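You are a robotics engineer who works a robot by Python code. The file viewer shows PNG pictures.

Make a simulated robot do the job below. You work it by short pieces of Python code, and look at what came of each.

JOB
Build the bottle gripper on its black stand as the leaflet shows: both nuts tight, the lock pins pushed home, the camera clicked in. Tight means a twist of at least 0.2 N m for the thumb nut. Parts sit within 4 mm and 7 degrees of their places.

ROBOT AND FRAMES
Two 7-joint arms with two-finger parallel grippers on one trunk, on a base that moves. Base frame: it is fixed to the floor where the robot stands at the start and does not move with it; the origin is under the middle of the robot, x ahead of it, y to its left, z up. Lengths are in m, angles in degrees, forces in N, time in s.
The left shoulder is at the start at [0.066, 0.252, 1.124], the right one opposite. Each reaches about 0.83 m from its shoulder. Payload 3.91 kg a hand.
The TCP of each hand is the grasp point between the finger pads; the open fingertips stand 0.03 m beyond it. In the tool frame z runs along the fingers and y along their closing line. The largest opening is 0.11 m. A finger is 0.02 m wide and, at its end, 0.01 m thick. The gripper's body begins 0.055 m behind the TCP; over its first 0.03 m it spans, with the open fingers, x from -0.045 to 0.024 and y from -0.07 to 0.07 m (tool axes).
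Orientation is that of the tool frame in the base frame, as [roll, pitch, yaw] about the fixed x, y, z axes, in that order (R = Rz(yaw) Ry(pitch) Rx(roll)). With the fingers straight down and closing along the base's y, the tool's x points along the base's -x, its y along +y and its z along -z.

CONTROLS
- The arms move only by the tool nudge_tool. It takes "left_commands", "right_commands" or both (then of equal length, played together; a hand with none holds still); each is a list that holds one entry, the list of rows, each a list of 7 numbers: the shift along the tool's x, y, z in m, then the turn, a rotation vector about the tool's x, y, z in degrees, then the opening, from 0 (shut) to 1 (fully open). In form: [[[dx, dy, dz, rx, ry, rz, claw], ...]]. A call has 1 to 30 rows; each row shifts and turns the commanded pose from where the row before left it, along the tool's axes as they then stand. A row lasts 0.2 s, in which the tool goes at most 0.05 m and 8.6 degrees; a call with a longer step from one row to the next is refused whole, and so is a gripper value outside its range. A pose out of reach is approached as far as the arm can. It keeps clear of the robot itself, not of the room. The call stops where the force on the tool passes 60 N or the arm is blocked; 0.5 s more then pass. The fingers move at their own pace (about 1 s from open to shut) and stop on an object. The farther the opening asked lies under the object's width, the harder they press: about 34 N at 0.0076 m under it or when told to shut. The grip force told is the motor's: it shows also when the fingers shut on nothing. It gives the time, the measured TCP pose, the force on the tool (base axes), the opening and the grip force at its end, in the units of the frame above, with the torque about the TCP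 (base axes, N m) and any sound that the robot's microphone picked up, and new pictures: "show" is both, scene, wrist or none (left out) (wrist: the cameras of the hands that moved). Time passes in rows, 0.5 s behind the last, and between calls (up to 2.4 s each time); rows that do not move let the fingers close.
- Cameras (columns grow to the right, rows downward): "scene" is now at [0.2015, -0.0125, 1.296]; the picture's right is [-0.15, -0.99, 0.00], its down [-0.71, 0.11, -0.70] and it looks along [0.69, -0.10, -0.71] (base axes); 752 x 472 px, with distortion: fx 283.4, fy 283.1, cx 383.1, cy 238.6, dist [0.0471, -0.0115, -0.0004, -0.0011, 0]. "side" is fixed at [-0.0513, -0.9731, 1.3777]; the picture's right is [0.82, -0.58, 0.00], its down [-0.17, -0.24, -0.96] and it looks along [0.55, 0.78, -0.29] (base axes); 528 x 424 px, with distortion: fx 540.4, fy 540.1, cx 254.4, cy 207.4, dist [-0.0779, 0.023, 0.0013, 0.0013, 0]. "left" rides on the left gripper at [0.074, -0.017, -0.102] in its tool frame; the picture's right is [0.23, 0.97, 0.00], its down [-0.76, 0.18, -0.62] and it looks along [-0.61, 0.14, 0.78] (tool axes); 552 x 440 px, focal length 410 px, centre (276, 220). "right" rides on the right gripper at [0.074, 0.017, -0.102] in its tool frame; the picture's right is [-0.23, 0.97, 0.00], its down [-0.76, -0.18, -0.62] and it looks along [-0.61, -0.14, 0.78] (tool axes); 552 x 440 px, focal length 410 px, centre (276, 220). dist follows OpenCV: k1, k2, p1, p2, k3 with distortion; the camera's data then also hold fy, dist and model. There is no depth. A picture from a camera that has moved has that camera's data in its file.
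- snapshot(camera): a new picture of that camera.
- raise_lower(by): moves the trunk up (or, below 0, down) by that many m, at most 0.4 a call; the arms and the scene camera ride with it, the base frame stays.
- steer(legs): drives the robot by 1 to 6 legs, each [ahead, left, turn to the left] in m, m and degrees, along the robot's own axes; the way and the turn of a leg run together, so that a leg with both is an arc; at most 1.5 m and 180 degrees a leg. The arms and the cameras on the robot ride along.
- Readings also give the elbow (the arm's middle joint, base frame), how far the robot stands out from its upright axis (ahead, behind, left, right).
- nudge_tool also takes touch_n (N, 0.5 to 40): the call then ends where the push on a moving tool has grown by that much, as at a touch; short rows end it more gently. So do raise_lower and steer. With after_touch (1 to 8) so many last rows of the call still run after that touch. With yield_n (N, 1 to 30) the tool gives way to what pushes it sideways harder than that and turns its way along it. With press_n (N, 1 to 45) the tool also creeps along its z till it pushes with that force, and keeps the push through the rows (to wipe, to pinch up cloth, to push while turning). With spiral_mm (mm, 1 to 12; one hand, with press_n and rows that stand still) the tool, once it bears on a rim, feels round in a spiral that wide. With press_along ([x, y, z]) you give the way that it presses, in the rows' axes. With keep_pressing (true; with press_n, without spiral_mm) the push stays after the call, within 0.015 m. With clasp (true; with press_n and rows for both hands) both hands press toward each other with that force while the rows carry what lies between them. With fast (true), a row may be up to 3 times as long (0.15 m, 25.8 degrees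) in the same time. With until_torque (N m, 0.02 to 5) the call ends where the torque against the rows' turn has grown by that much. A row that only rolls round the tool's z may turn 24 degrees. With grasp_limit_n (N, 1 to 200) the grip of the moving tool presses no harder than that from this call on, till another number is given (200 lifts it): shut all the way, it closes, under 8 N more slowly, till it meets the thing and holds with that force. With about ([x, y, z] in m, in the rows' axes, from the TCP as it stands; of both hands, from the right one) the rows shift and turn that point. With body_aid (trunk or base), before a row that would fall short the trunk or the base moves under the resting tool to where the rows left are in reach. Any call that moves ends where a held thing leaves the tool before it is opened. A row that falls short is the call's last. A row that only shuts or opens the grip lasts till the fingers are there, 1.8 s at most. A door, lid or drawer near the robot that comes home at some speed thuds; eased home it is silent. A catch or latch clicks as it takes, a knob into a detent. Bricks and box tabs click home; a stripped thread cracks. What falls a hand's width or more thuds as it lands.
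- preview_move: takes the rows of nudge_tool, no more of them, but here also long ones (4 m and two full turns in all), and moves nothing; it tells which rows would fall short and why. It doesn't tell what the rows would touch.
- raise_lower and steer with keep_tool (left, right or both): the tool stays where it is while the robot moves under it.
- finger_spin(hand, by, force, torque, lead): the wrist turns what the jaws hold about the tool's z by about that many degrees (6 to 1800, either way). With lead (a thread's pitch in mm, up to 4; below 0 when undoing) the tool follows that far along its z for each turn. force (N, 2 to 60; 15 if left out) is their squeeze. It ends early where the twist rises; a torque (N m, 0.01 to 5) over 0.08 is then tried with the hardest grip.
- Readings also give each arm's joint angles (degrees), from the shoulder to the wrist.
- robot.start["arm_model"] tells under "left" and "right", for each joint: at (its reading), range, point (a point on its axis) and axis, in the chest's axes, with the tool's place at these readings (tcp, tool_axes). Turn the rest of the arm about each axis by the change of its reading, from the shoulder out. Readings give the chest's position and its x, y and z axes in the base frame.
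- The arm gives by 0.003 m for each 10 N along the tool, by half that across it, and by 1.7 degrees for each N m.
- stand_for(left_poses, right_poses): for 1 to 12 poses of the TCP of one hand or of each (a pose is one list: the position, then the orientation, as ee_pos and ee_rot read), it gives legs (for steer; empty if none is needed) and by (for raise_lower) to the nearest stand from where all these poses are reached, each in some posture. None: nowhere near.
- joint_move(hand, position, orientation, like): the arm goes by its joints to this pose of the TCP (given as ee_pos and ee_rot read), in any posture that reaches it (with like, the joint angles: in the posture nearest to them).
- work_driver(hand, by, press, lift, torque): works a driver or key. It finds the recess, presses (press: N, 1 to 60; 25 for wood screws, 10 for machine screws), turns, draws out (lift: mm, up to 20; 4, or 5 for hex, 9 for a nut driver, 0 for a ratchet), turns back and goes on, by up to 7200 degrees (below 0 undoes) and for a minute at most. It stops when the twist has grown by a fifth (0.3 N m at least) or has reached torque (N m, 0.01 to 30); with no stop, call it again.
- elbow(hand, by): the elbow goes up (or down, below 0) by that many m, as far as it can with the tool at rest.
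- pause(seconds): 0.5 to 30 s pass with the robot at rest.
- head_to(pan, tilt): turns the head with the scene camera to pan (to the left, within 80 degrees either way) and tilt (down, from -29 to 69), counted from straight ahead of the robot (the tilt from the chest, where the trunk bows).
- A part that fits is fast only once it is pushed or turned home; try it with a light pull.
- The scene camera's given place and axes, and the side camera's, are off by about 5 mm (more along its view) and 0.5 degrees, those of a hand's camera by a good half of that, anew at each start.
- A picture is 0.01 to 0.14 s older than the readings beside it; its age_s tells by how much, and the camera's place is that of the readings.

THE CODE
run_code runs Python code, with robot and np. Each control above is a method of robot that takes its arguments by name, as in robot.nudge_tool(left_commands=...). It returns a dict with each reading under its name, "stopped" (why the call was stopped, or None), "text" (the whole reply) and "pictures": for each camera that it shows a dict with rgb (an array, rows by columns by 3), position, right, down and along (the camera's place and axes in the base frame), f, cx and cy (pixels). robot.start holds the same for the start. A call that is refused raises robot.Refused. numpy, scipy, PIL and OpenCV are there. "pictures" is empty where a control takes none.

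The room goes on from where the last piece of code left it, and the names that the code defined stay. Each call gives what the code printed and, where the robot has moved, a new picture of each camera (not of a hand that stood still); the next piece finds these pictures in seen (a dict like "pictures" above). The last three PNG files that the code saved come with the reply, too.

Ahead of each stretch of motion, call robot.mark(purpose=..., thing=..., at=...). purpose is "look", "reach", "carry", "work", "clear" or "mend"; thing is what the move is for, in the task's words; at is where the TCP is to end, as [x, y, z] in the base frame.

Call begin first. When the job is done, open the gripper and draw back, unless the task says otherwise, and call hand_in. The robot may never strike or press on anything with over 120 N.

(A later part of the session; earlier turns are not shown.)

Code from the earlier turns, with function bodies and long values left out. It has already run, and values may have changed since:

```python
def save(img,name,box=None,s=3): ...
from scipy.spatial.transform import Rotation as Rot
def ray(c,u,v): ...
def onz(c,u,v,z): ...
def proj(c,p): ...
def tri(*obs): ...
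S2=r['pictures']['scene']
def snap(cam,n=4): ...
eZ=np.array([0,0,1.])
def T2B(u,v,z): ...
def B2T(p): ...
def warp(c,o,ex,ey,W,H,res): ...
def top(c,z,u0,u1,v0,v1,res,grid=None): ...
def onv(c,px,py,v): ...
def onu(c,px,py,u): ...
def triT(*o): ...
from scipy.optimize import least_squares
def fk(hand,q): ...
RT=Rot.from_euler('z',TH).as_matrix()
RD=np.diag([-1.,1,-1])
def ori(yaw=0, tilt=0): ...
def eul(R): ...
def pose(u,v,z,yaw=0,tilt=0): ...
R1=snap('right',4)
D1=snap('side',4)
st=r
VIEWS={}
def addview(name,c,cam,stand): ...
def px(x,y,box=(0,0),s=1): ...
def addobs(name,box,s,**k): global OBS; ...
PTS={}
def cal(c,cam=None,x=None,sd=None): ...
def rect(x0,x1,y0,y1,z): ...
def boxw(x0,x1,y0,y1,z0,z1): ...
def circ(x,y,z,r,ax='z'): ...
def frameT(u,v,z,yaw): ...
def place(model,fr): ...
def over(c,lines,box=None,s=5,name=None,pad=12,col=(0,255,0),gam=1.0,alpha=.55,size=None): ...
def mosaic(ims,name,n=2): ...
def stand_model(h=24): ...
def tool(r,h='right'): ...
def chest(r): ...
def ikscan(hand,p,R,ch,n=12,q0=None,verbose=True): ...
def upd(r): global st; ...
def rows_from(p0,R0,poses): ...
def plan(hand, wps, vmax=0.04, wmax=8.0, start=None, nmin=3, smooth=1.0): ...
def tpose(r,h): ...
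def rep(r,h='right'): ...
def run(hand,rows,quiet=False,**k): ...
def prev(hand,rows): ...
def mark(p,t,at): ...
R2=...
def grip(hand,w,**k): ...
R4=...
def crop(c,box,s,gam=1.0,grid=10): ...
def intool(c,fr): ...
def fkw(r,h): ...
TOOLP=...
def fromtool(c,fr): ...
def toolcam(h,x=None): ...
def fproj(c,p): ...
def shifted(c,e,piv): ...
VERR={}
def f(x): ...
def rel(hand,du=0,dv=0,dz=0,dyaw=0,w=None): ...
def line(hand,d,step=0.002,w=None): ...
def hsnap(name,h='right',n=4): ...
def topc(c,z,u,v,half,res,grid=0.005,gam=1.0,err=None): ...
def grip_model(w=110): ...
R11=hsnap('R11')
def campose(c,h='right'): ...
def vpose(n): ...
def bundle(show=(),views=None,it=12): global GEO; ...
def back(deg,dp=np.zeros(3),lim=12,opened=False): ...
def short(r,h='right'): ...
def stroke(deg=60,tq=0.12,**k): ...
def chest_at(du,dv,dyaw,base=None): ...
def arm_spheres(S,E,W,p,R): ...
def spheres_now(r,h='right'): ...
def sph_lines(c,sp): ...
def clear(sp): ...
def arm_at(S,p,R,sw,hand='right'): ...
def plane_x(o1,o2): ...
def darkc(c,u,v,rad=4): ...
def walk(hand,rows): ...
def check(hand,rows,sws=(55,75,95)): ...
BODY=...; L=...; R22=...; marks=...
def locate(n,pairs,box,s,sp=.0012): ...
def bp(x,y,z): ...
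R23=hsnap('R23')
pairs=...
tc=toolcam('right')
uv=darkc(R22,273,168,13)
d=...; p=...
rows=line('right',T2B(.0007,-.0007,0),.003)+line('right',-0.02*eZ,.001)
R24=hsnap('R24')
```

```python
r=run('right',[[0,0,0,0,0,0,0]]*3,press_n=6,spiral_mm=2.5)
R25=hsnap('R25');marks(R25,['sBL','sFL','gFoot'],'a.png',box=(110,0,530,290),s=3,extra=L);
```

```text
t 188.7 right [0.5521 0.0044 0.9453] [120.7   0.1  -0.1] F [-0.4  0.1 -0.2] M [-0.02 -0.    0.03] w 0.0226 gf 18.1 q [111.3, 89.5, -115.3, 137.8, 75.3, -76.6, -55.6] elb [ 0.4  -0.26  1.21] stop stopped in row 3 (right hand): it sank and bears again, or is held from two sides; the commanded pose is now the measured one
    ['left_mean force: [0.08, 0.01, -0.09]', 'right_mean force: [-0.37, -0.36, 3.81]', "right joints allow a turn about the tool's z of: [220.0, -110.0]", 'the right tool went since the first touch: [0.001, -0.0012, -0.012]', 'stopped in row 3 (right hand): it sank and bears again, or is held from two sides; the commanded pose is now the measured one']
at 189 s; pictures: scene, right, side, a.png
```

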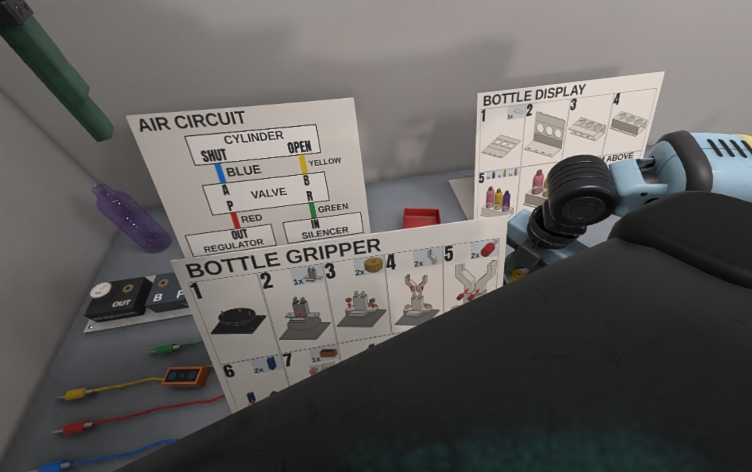

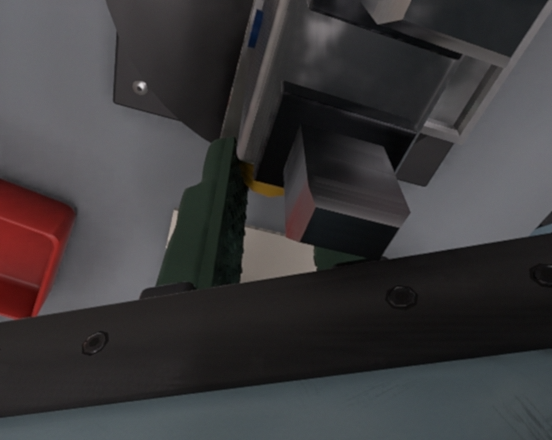

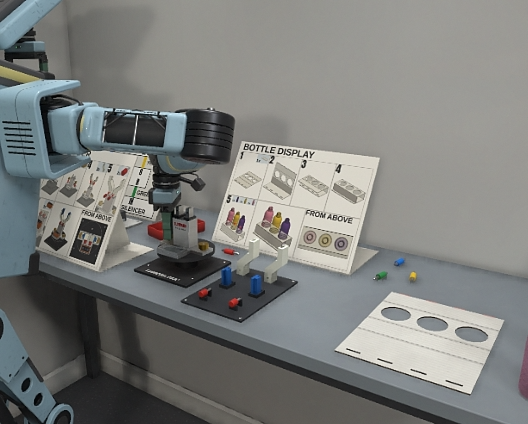

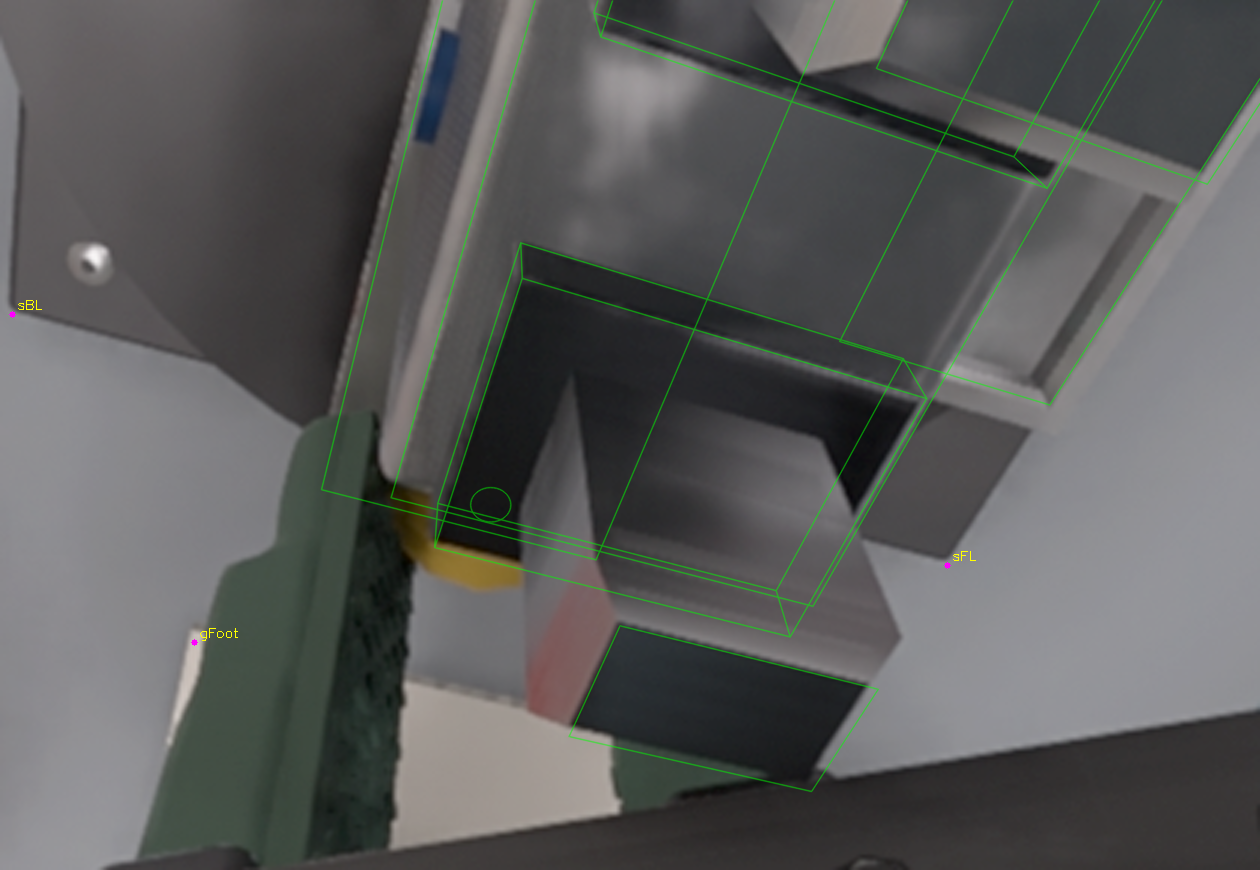

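```python
mark('work','second thumb nut',T2B(.5515,.0055,.942))
NP=[]
r=stroke(60,tq=.2,press_n=3,grasp_limit_n=12);NP.append(snap('right',2))
for i in range(2):
    if r['stopped']: break
    r=back(60,T2B(-.0003,.0006,.0007) if i==0 else .0007*eZ);short(r)
    r=stroke(60,press_n=3);NP.append(snap('right',2))
rep(r)
mosaic([crop(c,(210,100,340,230),4,.7) for c in NP],'a.png',3)
```

```text
190.0 [0.5508 0.0058 0.9464] [60.4  0.1  0.1] F [-2.5  0.3  3.1] M [0.04 0.03 0.01] w 0.0227 13.5  
192.8 [0.5522 0.0063 0.947 ] [120.7   0.3   0.1] F [-2.6 -0.1  0.1] M [ 0.04 -0.03 -0.02] w 0.0244 9.4  
194.1 [0.5517 0.004  0.9452] [60.7  0.4  0.2] F [-4.2  0.1  3.2] M [ 0.01 -0.   -0.04] w 0.0229 10.2  
196.8 [0.5508 0.0061 0.9446] [120.5   0.3  -0. ] F [-3.7 -0.   0.2] M [0.   0.03 0.02] w 0.0241 10.5  
198.2 [0.5511 0.006  0.9444] [60.7  0.3  0. ] F [-1.2 -1.   2.3] M [0.01 0.05 0.02] w 0.0241 10.0  
t 198.2 right [0.5511 0.006  0.9444] [60.7  0.3  0. ] F [-1.2 -1.   2.3] M [0.01 0.05 0.02] w 0.0241 gf 10.0 q [91.4, 89.4, -95.7, 137.8, 74.9, -76.4, 4.6] elb [ 0.4  -0.25  1.21] stop None
    ["right joints allow a turn about the tool's z of: [160.0, -170.0]"]
at 198 s; pictures: scene, right, side, a.png
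```

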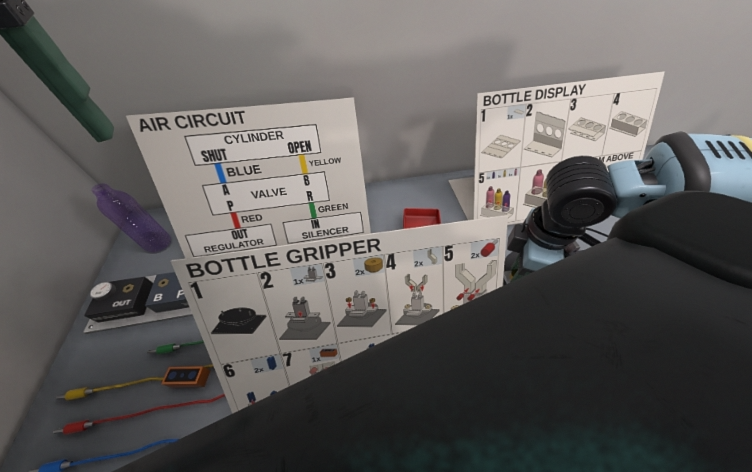

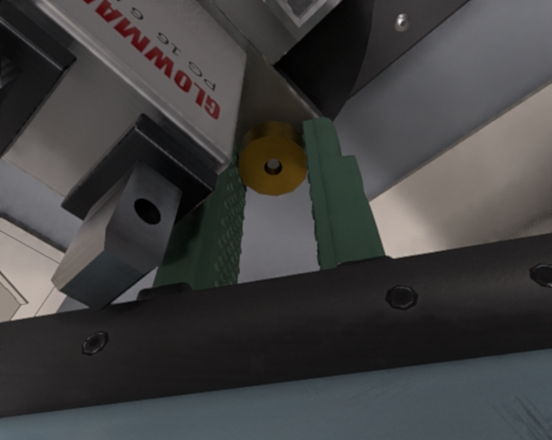

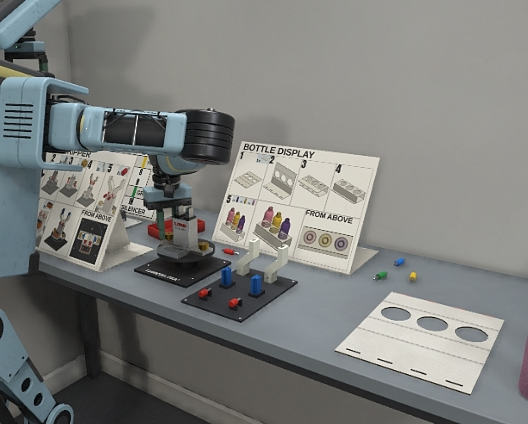

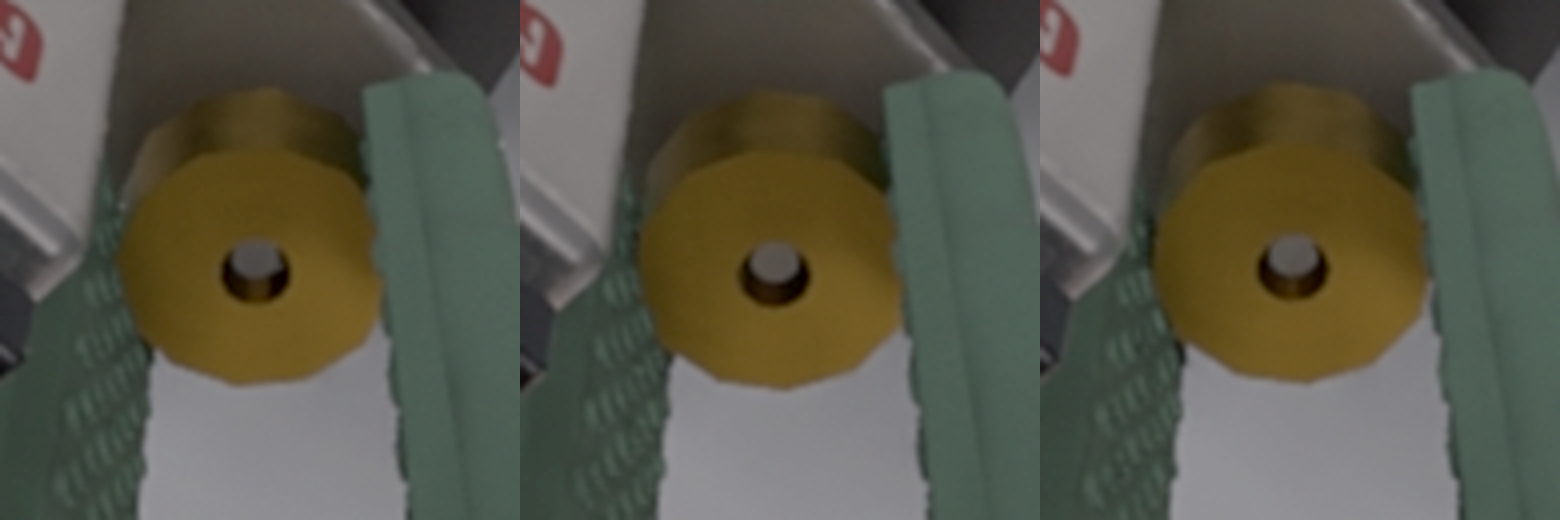

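```python
NP=[NP[0]]
for i in range(7):
    r=back(60,T2B(-.0005,0,.0007) if i==0 else .0007*eZ if i<2 else np.zeros(3))
    if r['stopped']: short(r);break
    r=stroke(60,**(dict(press_n=3) if i<2 else {}));NP.append(snap('right',2))
    if r['stopped']: break
rep(r)
mosaic([crop(c,(230,110,320,210),4,.7) for c in NP],'a.png',4)
```

```text
202.4 [0.5512 0.0061 0.9439] [60.4  0.2  0.2] F [ 0.  -0.2  2.1] M [ 0.   -0.08 -0.02] w 0.0241 9.8  
206.6 [0.551  0.006  0.9437] [60.7  0.2  0. ] F [-0.4 -0.1  2.5] M [-0.02  0.02  0.01] w 0.0228 9.3  
210.3 [0.5515 0.0066 0.9423] [60.7 -0.1  0.1] F [-0.7 -1.8 -0.9] M [-0.02 -0.   -0.01] w 0.0239 9.6  
214.0 [0.5516 0.0065 0.9423] [60.6  0.3  0.1] F [ 0.5 -0.4 -0.5] M [-0.    0.02  0.04] w 0.0241 10.0  
217.9 [0.5515 0.0066 0.9422] [60.5 -0.  -0.2] F [-0.2  1.1 -0.7] M [ 0.01  0.01 -0.01] w 0.0228 10.2  
222.1 [0.5514 0.0065 0.942 ] [60.6 -0.   0.1] F [0.  0.  0.2] M [-0.04 -0.03  0.05] w 0.0241 9.6  
226.3 [0.5523 0.0059 0.9425] [60.6 -0.   0.1] F [-1.1 -2.1  2.2] M [0.02 0.05 0.03] w 0.0242 9.4  
t 226.3 right [0.5523 0.0059 0.9425] [60.6 -0.   0.1] F [-1.1 -2.1  2.2] M [0.02 0.05 0.03] w 0.0242 gf 9.4 q [55.8, 89.0, -60.1, 137.6, 74.5, -77.2, 4.6] elb [ 0.4  -0.25  1.21] stop None
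    ["right joints allow a turn about the tool's z of: [160.0, -170.0]"]
at 226 s; pictures: scene, side, a.png
```

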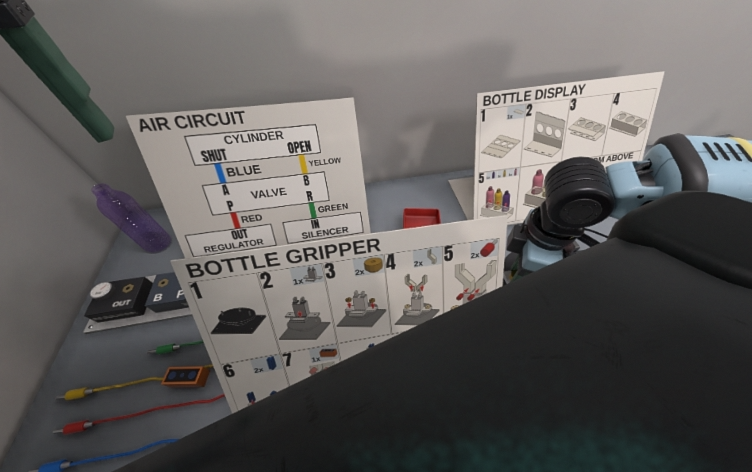

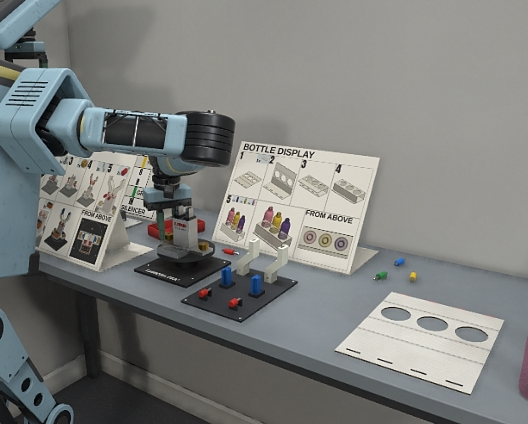

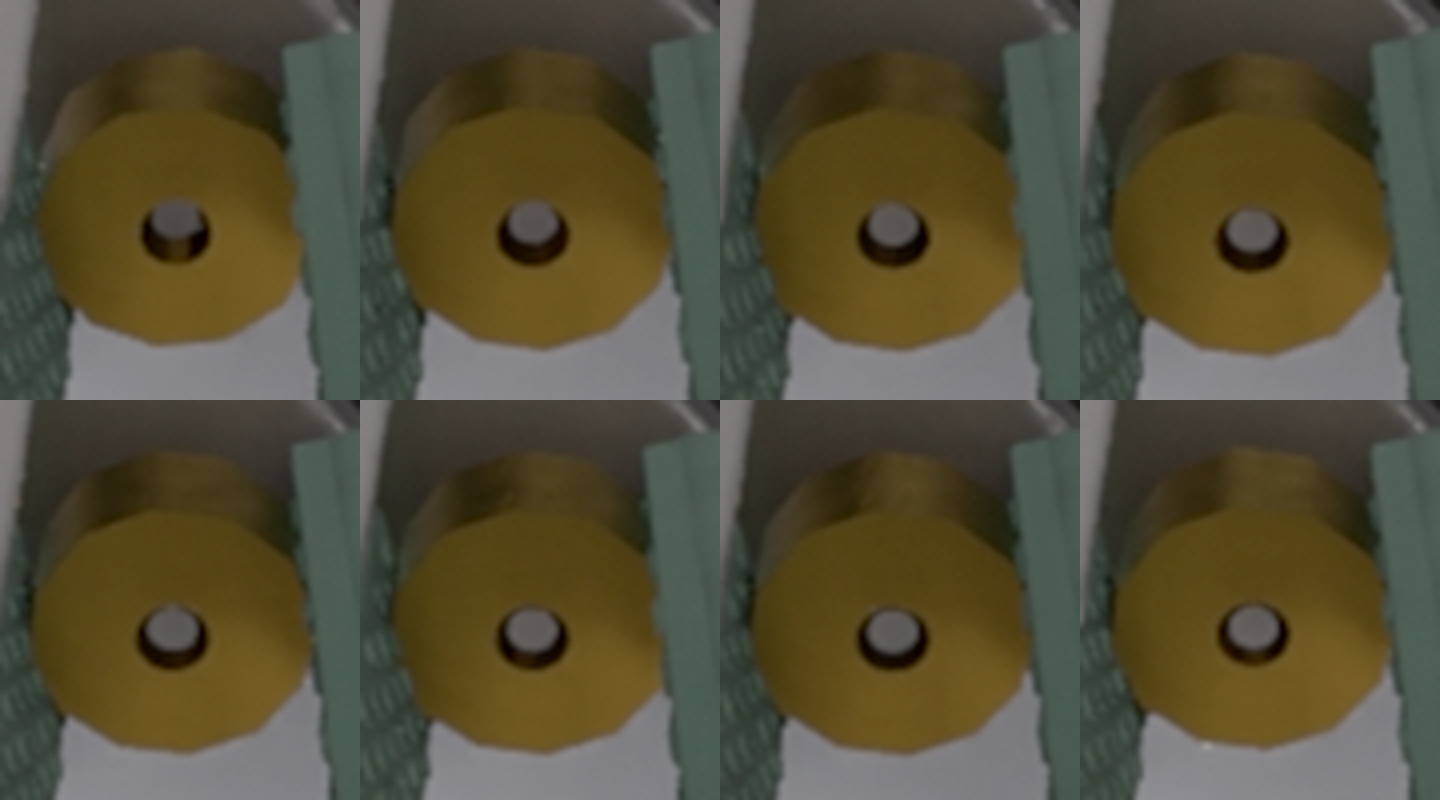

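```python
NP=[]
for i in range(18):
    r=back(60)
    if r['stopped']: short(r);break
    r=stroke(60);NP.append(snap('right',2))
    if r['stopped']: break
rep(r)
mosaic([crop(c,(230,110,320,210),3,.7) for c in NP],'a.png',6)
```

```text
230.5 [0.5522 0.0065 0.9429] [60.8  0.1  0.1] F [-0.4  0.6  0. ] M [ 0.05  0.   -0.06] w 0.0226 10.1  
234.8 [0.5514 0.0062 0.9426] [60.6  0.1  0.2] F [-0.6 -1.5  2. ] M [-0.01  0.03  0.03] w 0.024 10.3  
238.6 [0.5515 0.0063 0.9423] [60.6 -0.   0.2] F [-0.5 -2.4  0.9] M [-0.04  0.03  0.01] w 0.0241 9.7  
242.6 [0.5528 0.0052 0.9433] [60.7  0.3  0.2] F [1.2 0.3 0.6] M [-0.03 -0.14  0.04] w 0.0227 9.9  
246.5 [0.5525 0.0048 0.9432] [60.3  0.2  0. ] F [-0.2  0.6 -0.3] M [-0.01 -0.05  0.  ] w 0.0239 9.8  
250.0 [0.5527 0.0049 0.943 ] [60.7  0.4  0.2] F [ 0.2 -0.5 -0.5] M [0.   0.03 0.02] w 0.0245 9.2  
253.7 [0.5525 0.0048 0.943 ] [60.7  0.3 -0. ] F [-0.7 -0.5  0.2] M [-0.1  -0.02  0.05] w 0.023 9.8  
258.1 [0.5517 0.0062 0.9435] [60.6  0.3  0.1] F [-0.8 -2.2 -3. ] M [-0.02 -0.02 -0.03] w 0.0242 9.6  
261.9 [0.5499 0.0065 0.9433] [60.6 -0.1  0.1] F [-1.3 -3.  -0.2] M [-0.05  0.01  0.06] w 0.024 10.0  
265.8 [0.5498 0.0062 0.9435] [60.6  0.2  0.1] F [ 0.2 -0.1  0. ] M [ 0.02 -0.01  0.04] w 0.0228 9.5  
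269.9 [0.5499 0.0064 0.9435] [60.8 -0.   0.1] F [ 0.7  0.7 -1.2] M [-0.01 -0.01 -0.03] w 0.0239 9.9  
274.2 [0.5498 0.0062 0.9433] [60.5 -0.   0.2] F [-0.9 -0.6  1.8] M [0.02 0.02 0.05] w 0.0245 9.7  
278.1 [0.5515 0.0044 0.9423] [60.5 -0.  -0.1] F [ 0.5 -0.1  0. ] M [ 0.03 -0.   -0.01] w 0.023 9.8  
282.0 [0.5513 0.0042 0.9421] [60.6  0.2 -0.2] F [ 0.5 -0.8  0.2] M [-0.03 -0.04  0.02] w 0.0243 10.2  
286.1 [0.5514 0.0044 0.942 ] [67.7  0.3 -0.2] F [0.5 0.2 0.4] M [ 0.02  0.03 -0.14] w 0.0227 10.2 stopped in row 4 (right hand): the torque grew by the amount asked; the commanded pose is now the measured one 
t 286.1 right [0.5514 0.0044 0.942 ] [67.7  0.3 -0.2] F [0.5 0.2 0.4] M [ 0.02  0.03 -0.14] w 0.0227 gf 10.2 q [27.4, 88.8, -31.7, 137.8, 74.0, -77.3, -2.8] elb [ 0.4  -0.25  1.2 ] stop stopped in row 4 (right hand): the torque grew by the amount asked; the commanded pose is now the measured one
    ["right joints allow a turn about the tool's z of: [170.0, -160.0]", 'stopped in row 4 (right hand): the torque grew by the amount asked; the commanded pose is now the measured one']
at 286 s; pictures: scene, right, side, a.png
```

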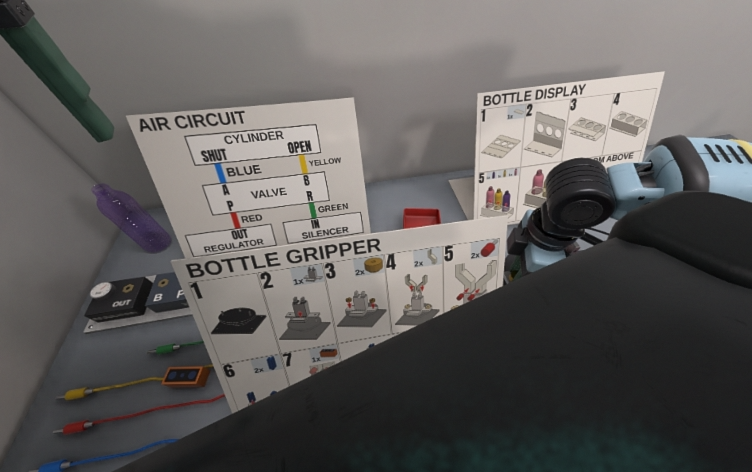

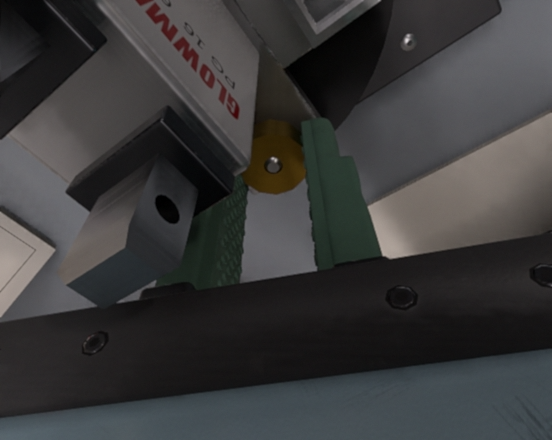

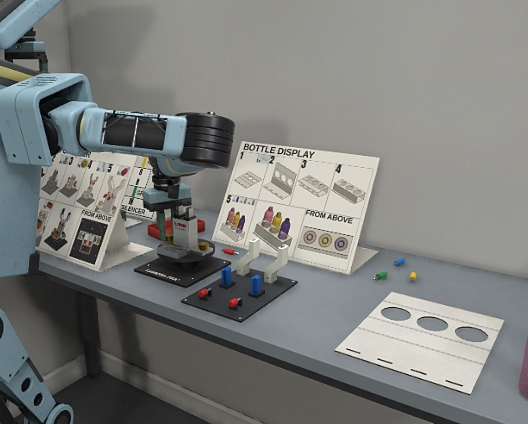

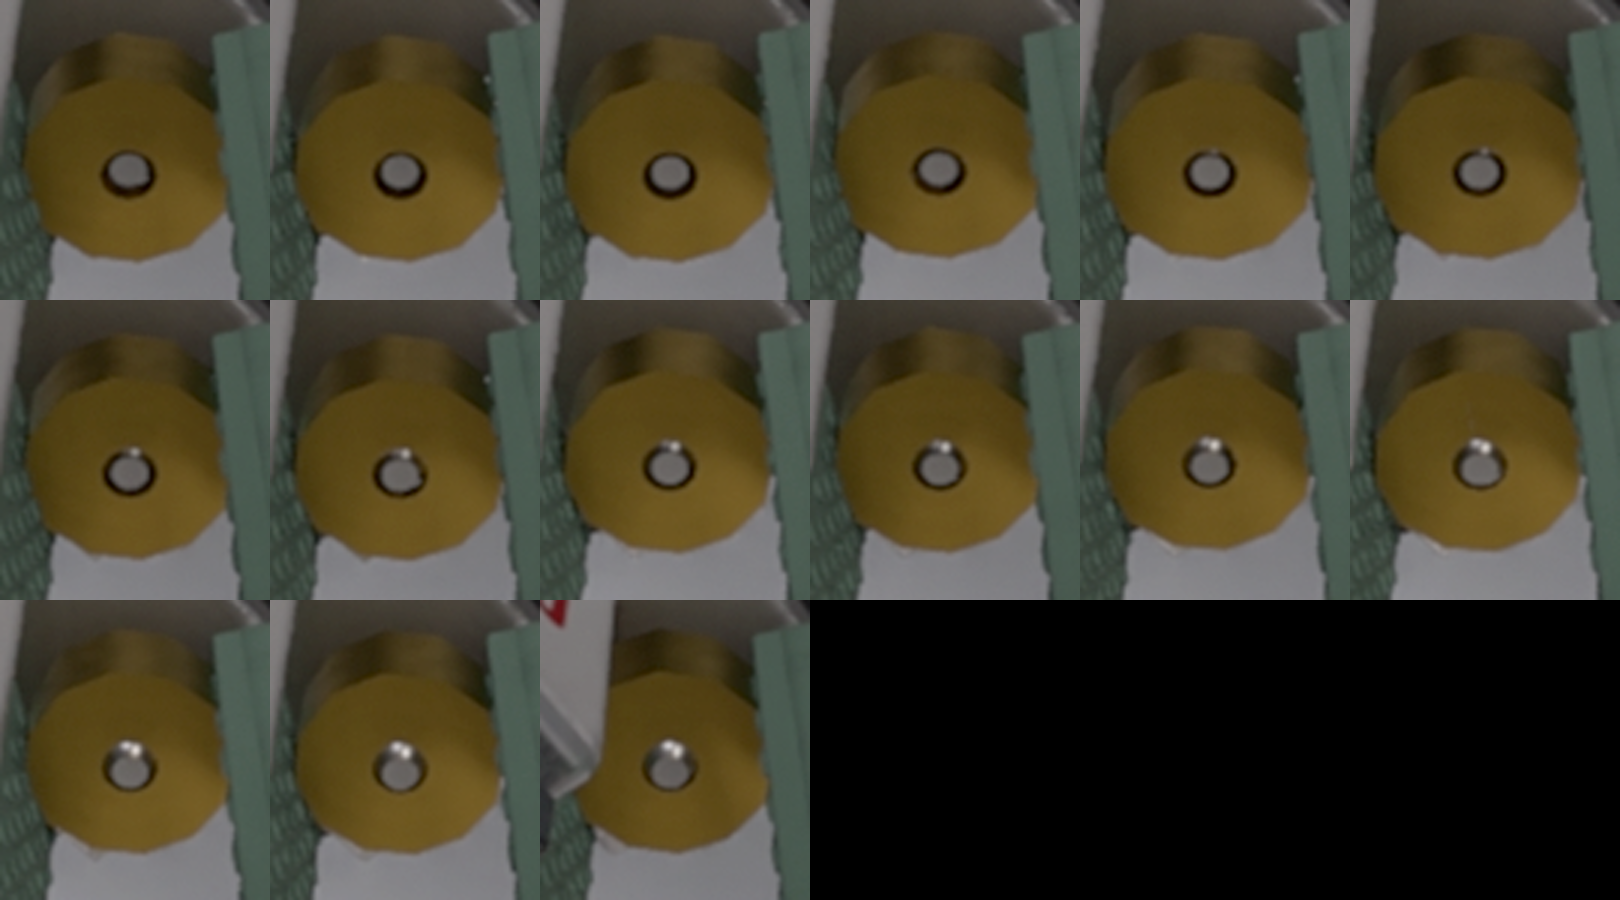

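```python
r=back(30,lim=200);short(r)
r=run('right',[[0,0,0,0,0,2,0]]*15,until_torque=0.35)
if r['stopped']: r=run('right',[[0,0,0,0,0,.6,0]]*2+[[0,0,0,0,0,0,0]])
```

```text
287.9 [0.5514 0.0043 0.942 ] [98.1  0.5 -0.1] F [-1.3 -0.5 -0.1] M [-0.04 -0.08  0.16] w 0.0232 33.2  
t 292.0 right [0.5514 0.0045 0.942 ] [68.3  0.3 -0.1] F [-0.5  1.   0.6] M [-0.02 -0.02  0.05] w 0.0234 gf 34.0 q [27.0, 88.7, -31.3, 137.8, 74.0, -77.4, -3.3] elb [ 0.4  -0.25  1.2 ] stop None
    ["right joints allow a turn about the tool's z of: [170.0, -160.0]"]
at 292 s; pictures: scene, side
```

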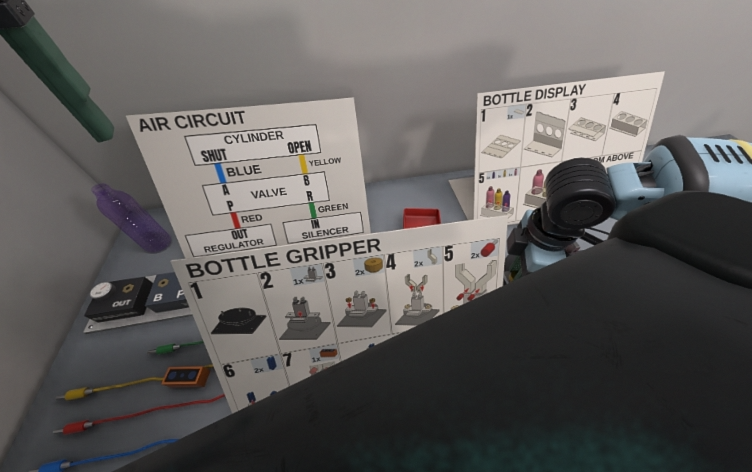

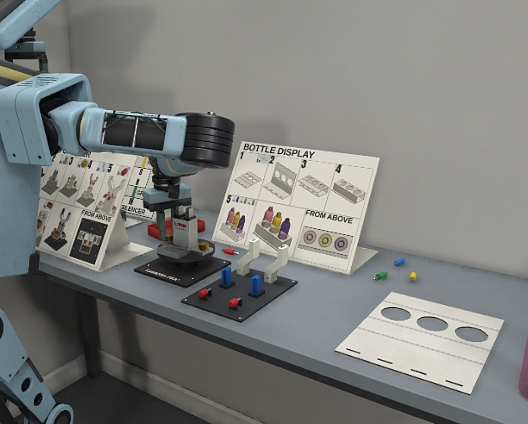

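```python
R26=hsnap('R26');c=dict(NP[-1]);c['cam']='right';c=fromtool(c,(T2B(.5514,.0044,.942),ori(67.7,.3)))
mosaic([topc(c,.9215,.5514,.005,.02,.00006,gam=.6),topc(R26,.9215,.5514,.005,.02,.00006,gam=.6)],'a.png')
print(r['text'])
```

```text
time: 292.0
left_ee_pos: [0.3266, 0.6939, 1.2962]
left_ee_rot: [-179.9, 0.0, -144.9]
left_ft_force: [0.0, 0.8, -0.1]
left_moment: [-0.04, -0.03, -0.01]
left_grip_width: 0.11
left_finger_force: 0.1
left_joint angles: [127.5, 31.2, -72.2, 96.9, 114.2, -115.1, 74.3]
left_elbow: [0.0999, 0.8444, 1.3403]
right_ee_pos: [0.517, 0.1919, 0.942]
right_ee_rot: [-179.9, 0.3, -91.8]
right_ft_force: [-0.8, 0.8, 0.6]
right_moment: [-0.01, -0.02, 0.05]
right_grip_width: 0.0234
right_finger_force: 34.0
right_joint angles: [27.0, 88.7, -31.3, 137.8, 74.0, -77.4, -3.3]
right_elbow: [0.4611, -0.1002, 1.204]
right joints allow a turn about the tool's z of: [170.0, -160.0]
trunk travel left (down, up): [-0.478, 0.037]
robot x, y, heading: [0.0761, 0.3431, 35.1]
stands out: [0.454, 0.28, 0.474, 0.653]
chest position: [0.0852, 0.3477, 1.2287]
chest axes: [[0.7887, 0.552, -0.2707], [-0.5734, 0.8193, 0.0], [0.2218, 0.1552, 0.9626]]
head pan, tilt: [-25.0, 52.1]
at 292 s; pictures: a.png
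```

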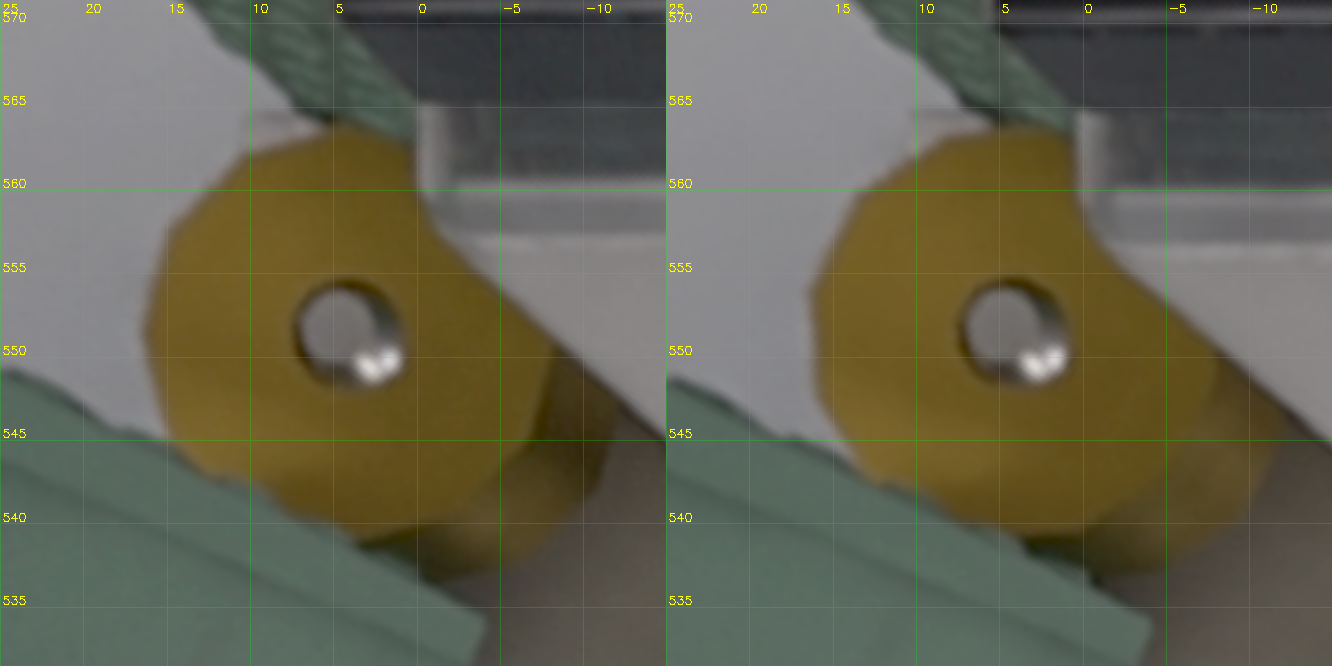

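```python
r=run('right',[[0,0,0,0,0,1,0]]*5)
R27=hsnap('R27')
mosaic([topc(R26,.9215,.5514,.005,.02,.00006,gam=.6),topc(R27,.9215,.5514,.005,.02,.00006,gam=.6)],'a.png')
```

```text
t 293.1 right [0.5515 0.0043 0.942 ] [63.4  0.3  0.1] F [-1.   0.6 -0.3] M [ 0.02  0.   -0.01] w 0.023 gf 34.0 q [26.9, 88.7, -31.2, 137.8, 74.0, -77.4, 1.7] elb [ 0.4  -0.25  1.2 ] stop None
    ["right joints allow a turn about the tool's z of: [170.0, -170.0]"]
at 293 s; pictures: scene, right, side, a.png
```

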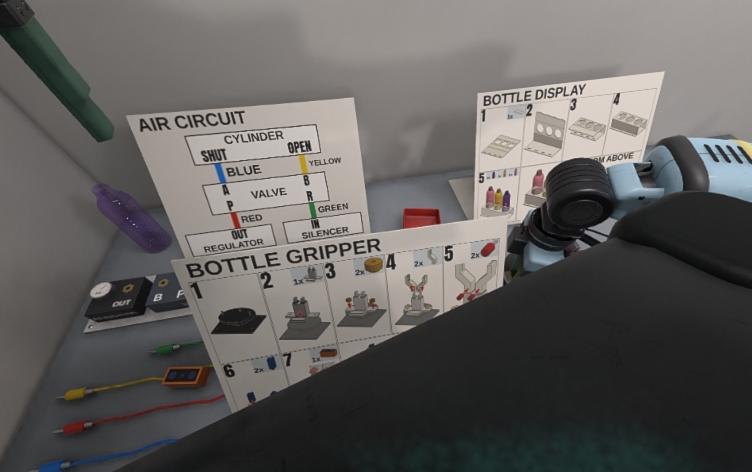

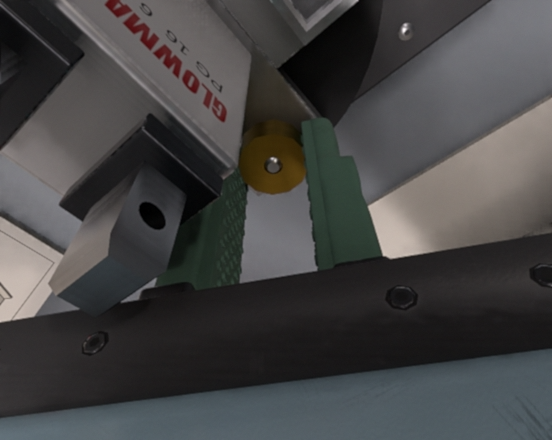

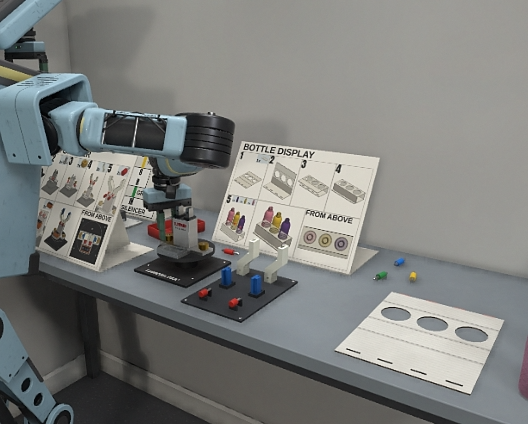

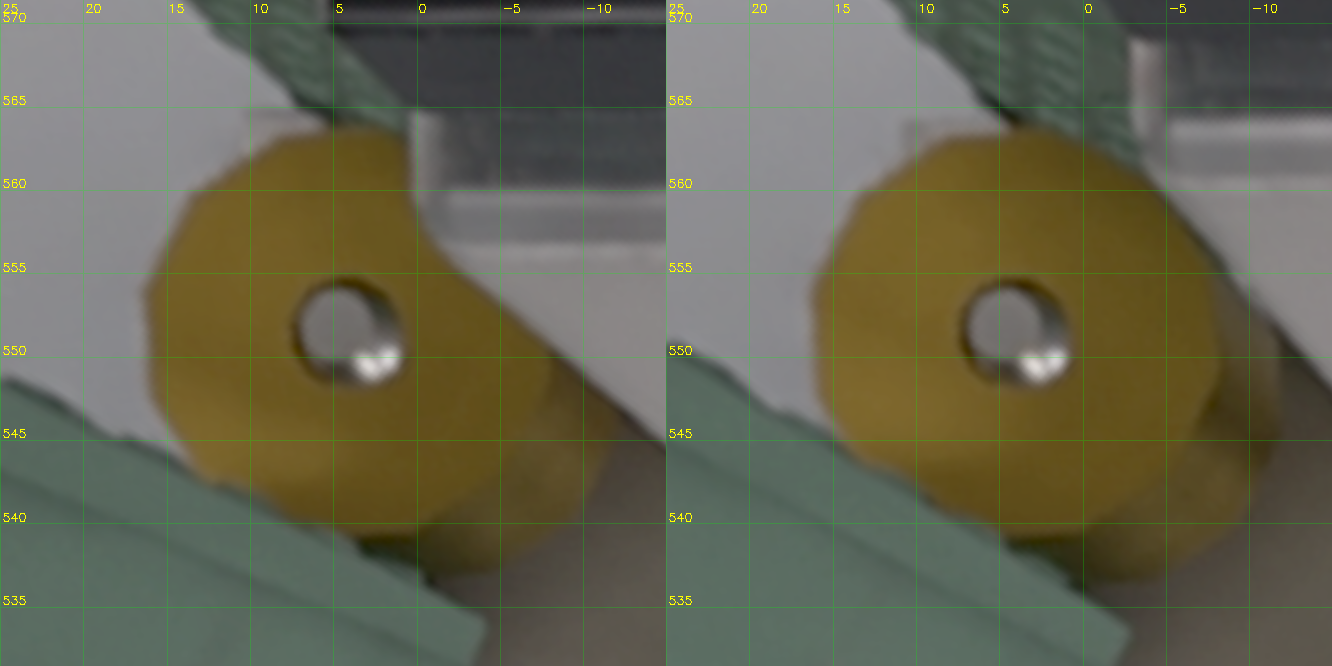

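```python
r=back(40.6,lim=200);short(r)
if r['right_grip_width']<0.0227:
    m0=B2T(r['right_moment'])[2]
    r=run('right',[[0,0,0,0,0,1.5,0]]*10,until_torque=float(np.clip(.35-m0,.1,.6)))
    if r['stopped']: r=run('right',[[0,0,0,0,0,.6,0]]*2+[[0,0,0,0,0,0,0]])
```

```text
295.1 [0.5511 0.0045 0.9419] [103.6   0.3  -0.3] F [-0.5 -0.3  0.4] M [ 0.11 -0.04 -0.06] w 0.0224 33.8  
t 298.0 right [0.5513 0.0045 0.9419] [96.   0.1 -0.1] F [-0.7 -0.7 -0.3] M [ 0.02 -0.13  0.07] w 0.0223 gf 33.8 q [26.9, 88.4, -31.1, 137.8, 73.9, -77.8, -30.8] elb [ 0.4  -0.25  1.21] stop stopped in row 7 (right hand): the torque grew by the amount asked; the commanded pose is now the measured one
    ["right joints allow a turn about the tool's z of: [200.0, -140.0]", 'stopped in row 7 (right hand): the torque grew by the amount asked; the commanded pose is now the measured one']
t 298.6 right [0.5513 0.0045 0.9419] [95.6  0.1 -0.1] F [-0.5  0.3 -0.5] M [-0.07 -0.14  0.35] w 0.0223 gf 34.3 q [26.9, 88.4, -31.1, 137.8, 73.9, -77.9, -30.5] elb [ 0.4  -0.25  1.2 ] stop None
    ["right joints allow a turn about the tool's z of: [200.0, -140.0]"]
at 299 s; pictures: scene, right, side
```

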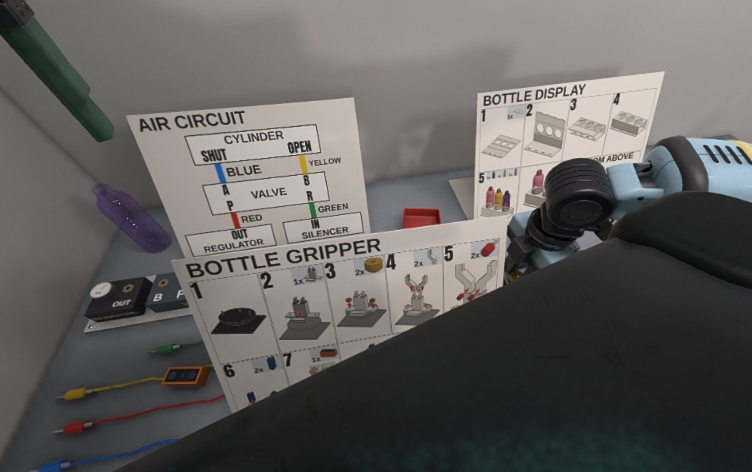

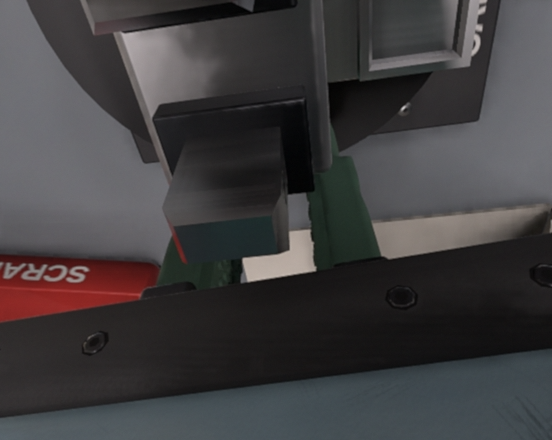

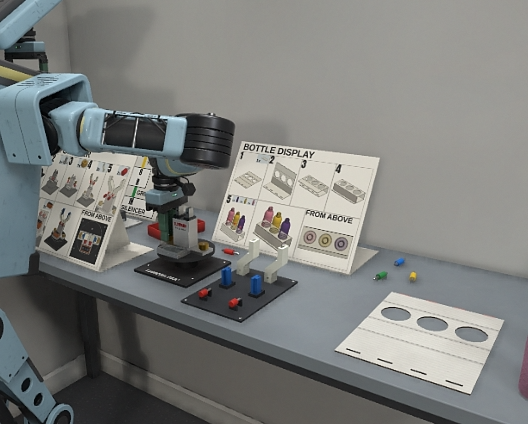

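```python
print([B2T(PTS[k]).round(4) for k in('f1','f2','tBL','tBR','tFL','tFR')])
def fin_model():
    return boxw(-13,13,-9.5,9.5,0,26)+boxw(-13,13,-36,-23,58,90)+[circ(-13,0,11.3,2,'x')]
F1=frameT(.589,-.201,.854,1);F2=frameT(.590,-.279,.854,1)
LF=place(fin_model(),F1)+place(fin_model(),F2)
mosaic([over(c,LF,size=560,gam=.9) for c in (D1,S2,R1,R2,R4,R11)],'a.png',3)
```

```text
[array([ 0.5898, -0.2304,  0.9457]), array([ 0.5907, -0.3081,  0.946 ]), array([ 0.6236, -0.17  ,  0.8536]), array([ 0.6249, -0.3286,  0.8534]), array([ 0.394 , -0.1741,  0.8559]), array([ 0.3965, -0.3311,  0.8539])]
at 299 s; pictures: a.png
```

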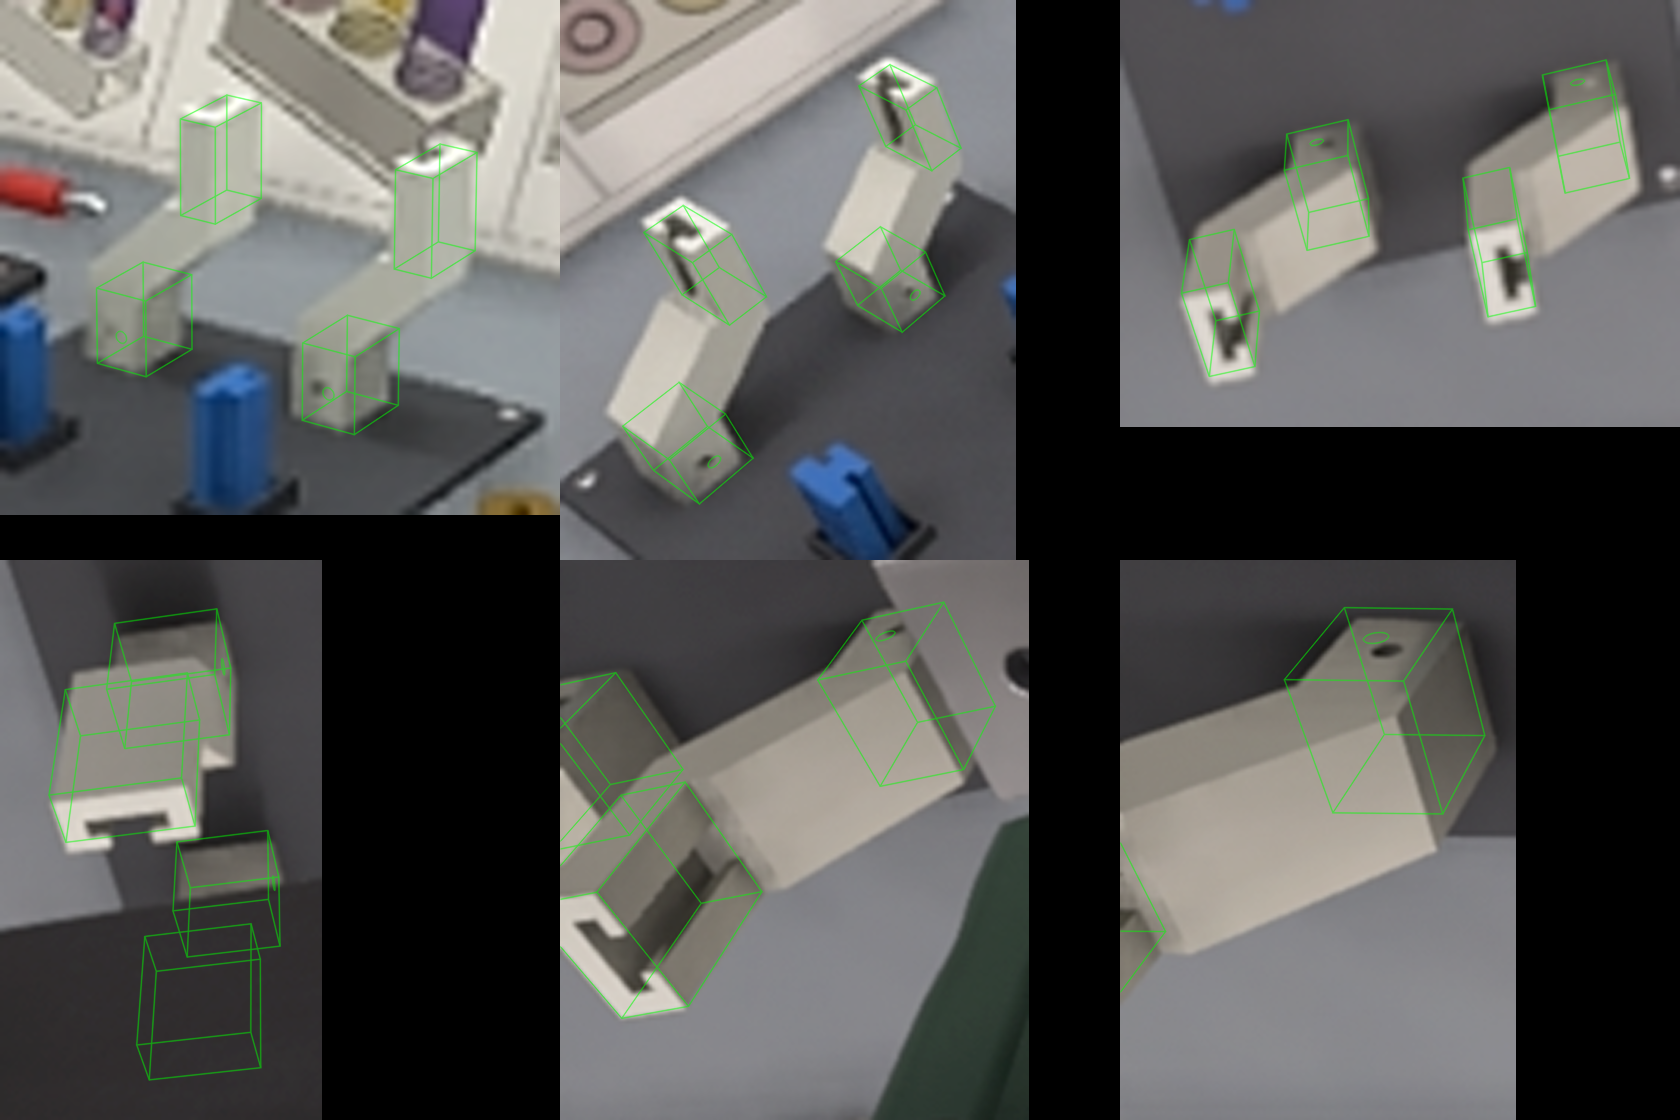

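```python
p,R=tool(st)
mark('clear','second thumb nut',p+.12*eZ)
r=run('right',[[0,0,0,0,0,0,.038/.11]],quiet=True)
rows=plan('right',[(p+T2B(0,.003,.125),None),(T2B(.59,-.13,1.07),ori(10),.046),(T2B(.589,-.199,1.03),ori(-80),.046),(T2B(.589,-.199,1.0),ori(-89))])
t=robot.preview_move(right_commands=[rows[:30]])['text'];print(len(rows),t,check('right',rows))
if t.startswith('every'):
    mark('reach','first finger',T2B(.589,-.199,.9))
    r=run('right',rows)
    if not r['stopped']:
        d=Rot.from_euler('z',-7.6,degrees=True).apply([-.118,-.14,0])
        r=upd(robot.steer(legs=[[float(d[0]),float(d[1]),-15.2]],keep_tool='right'));rep(r);b=r['robot x, y, heading'];print(B2T([b[0],b[1],0]),b[2]-19.9)
```

```text
29 every row is in reach {'grip': 0.038, 'disp': 0.152, 'air': 0.306, 'wall': 0.306}
t 305.6 right [ 0.5893 -0.198   1.001 ] [-89.   -0.    0.1] F [ 0.4  0.1 -0.4] M [-0.01  0.04  0.01] w 0.0446 gf 0.0 q [30.8, 120.6, -49.2, 113.9, 109.6, -51.7, 103.8] elb [ 0.34 -0.24  1.37] stop None
    ["right joints allow a turn about the tool's z of: [110.0, -280.0]"]
t 307.7 right [ 0.5896 -0.1977  1.0011] [-88.9  -0.    0.2] F [0.3 0.2 0.6] M [0.01 0.02 0.01] w 0.0446 gf 0.0 q [12.5, 106.0, -15.4, 111.2, 98.9, -67.1, 117.0] elb [ 0.32 -0.3   1.31] stop None
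    ['cut short: leg 1']
[0.1546 0.2493 0.    ] 10.400000000000002
at 308 s; pictures: scene, right, left, side
```

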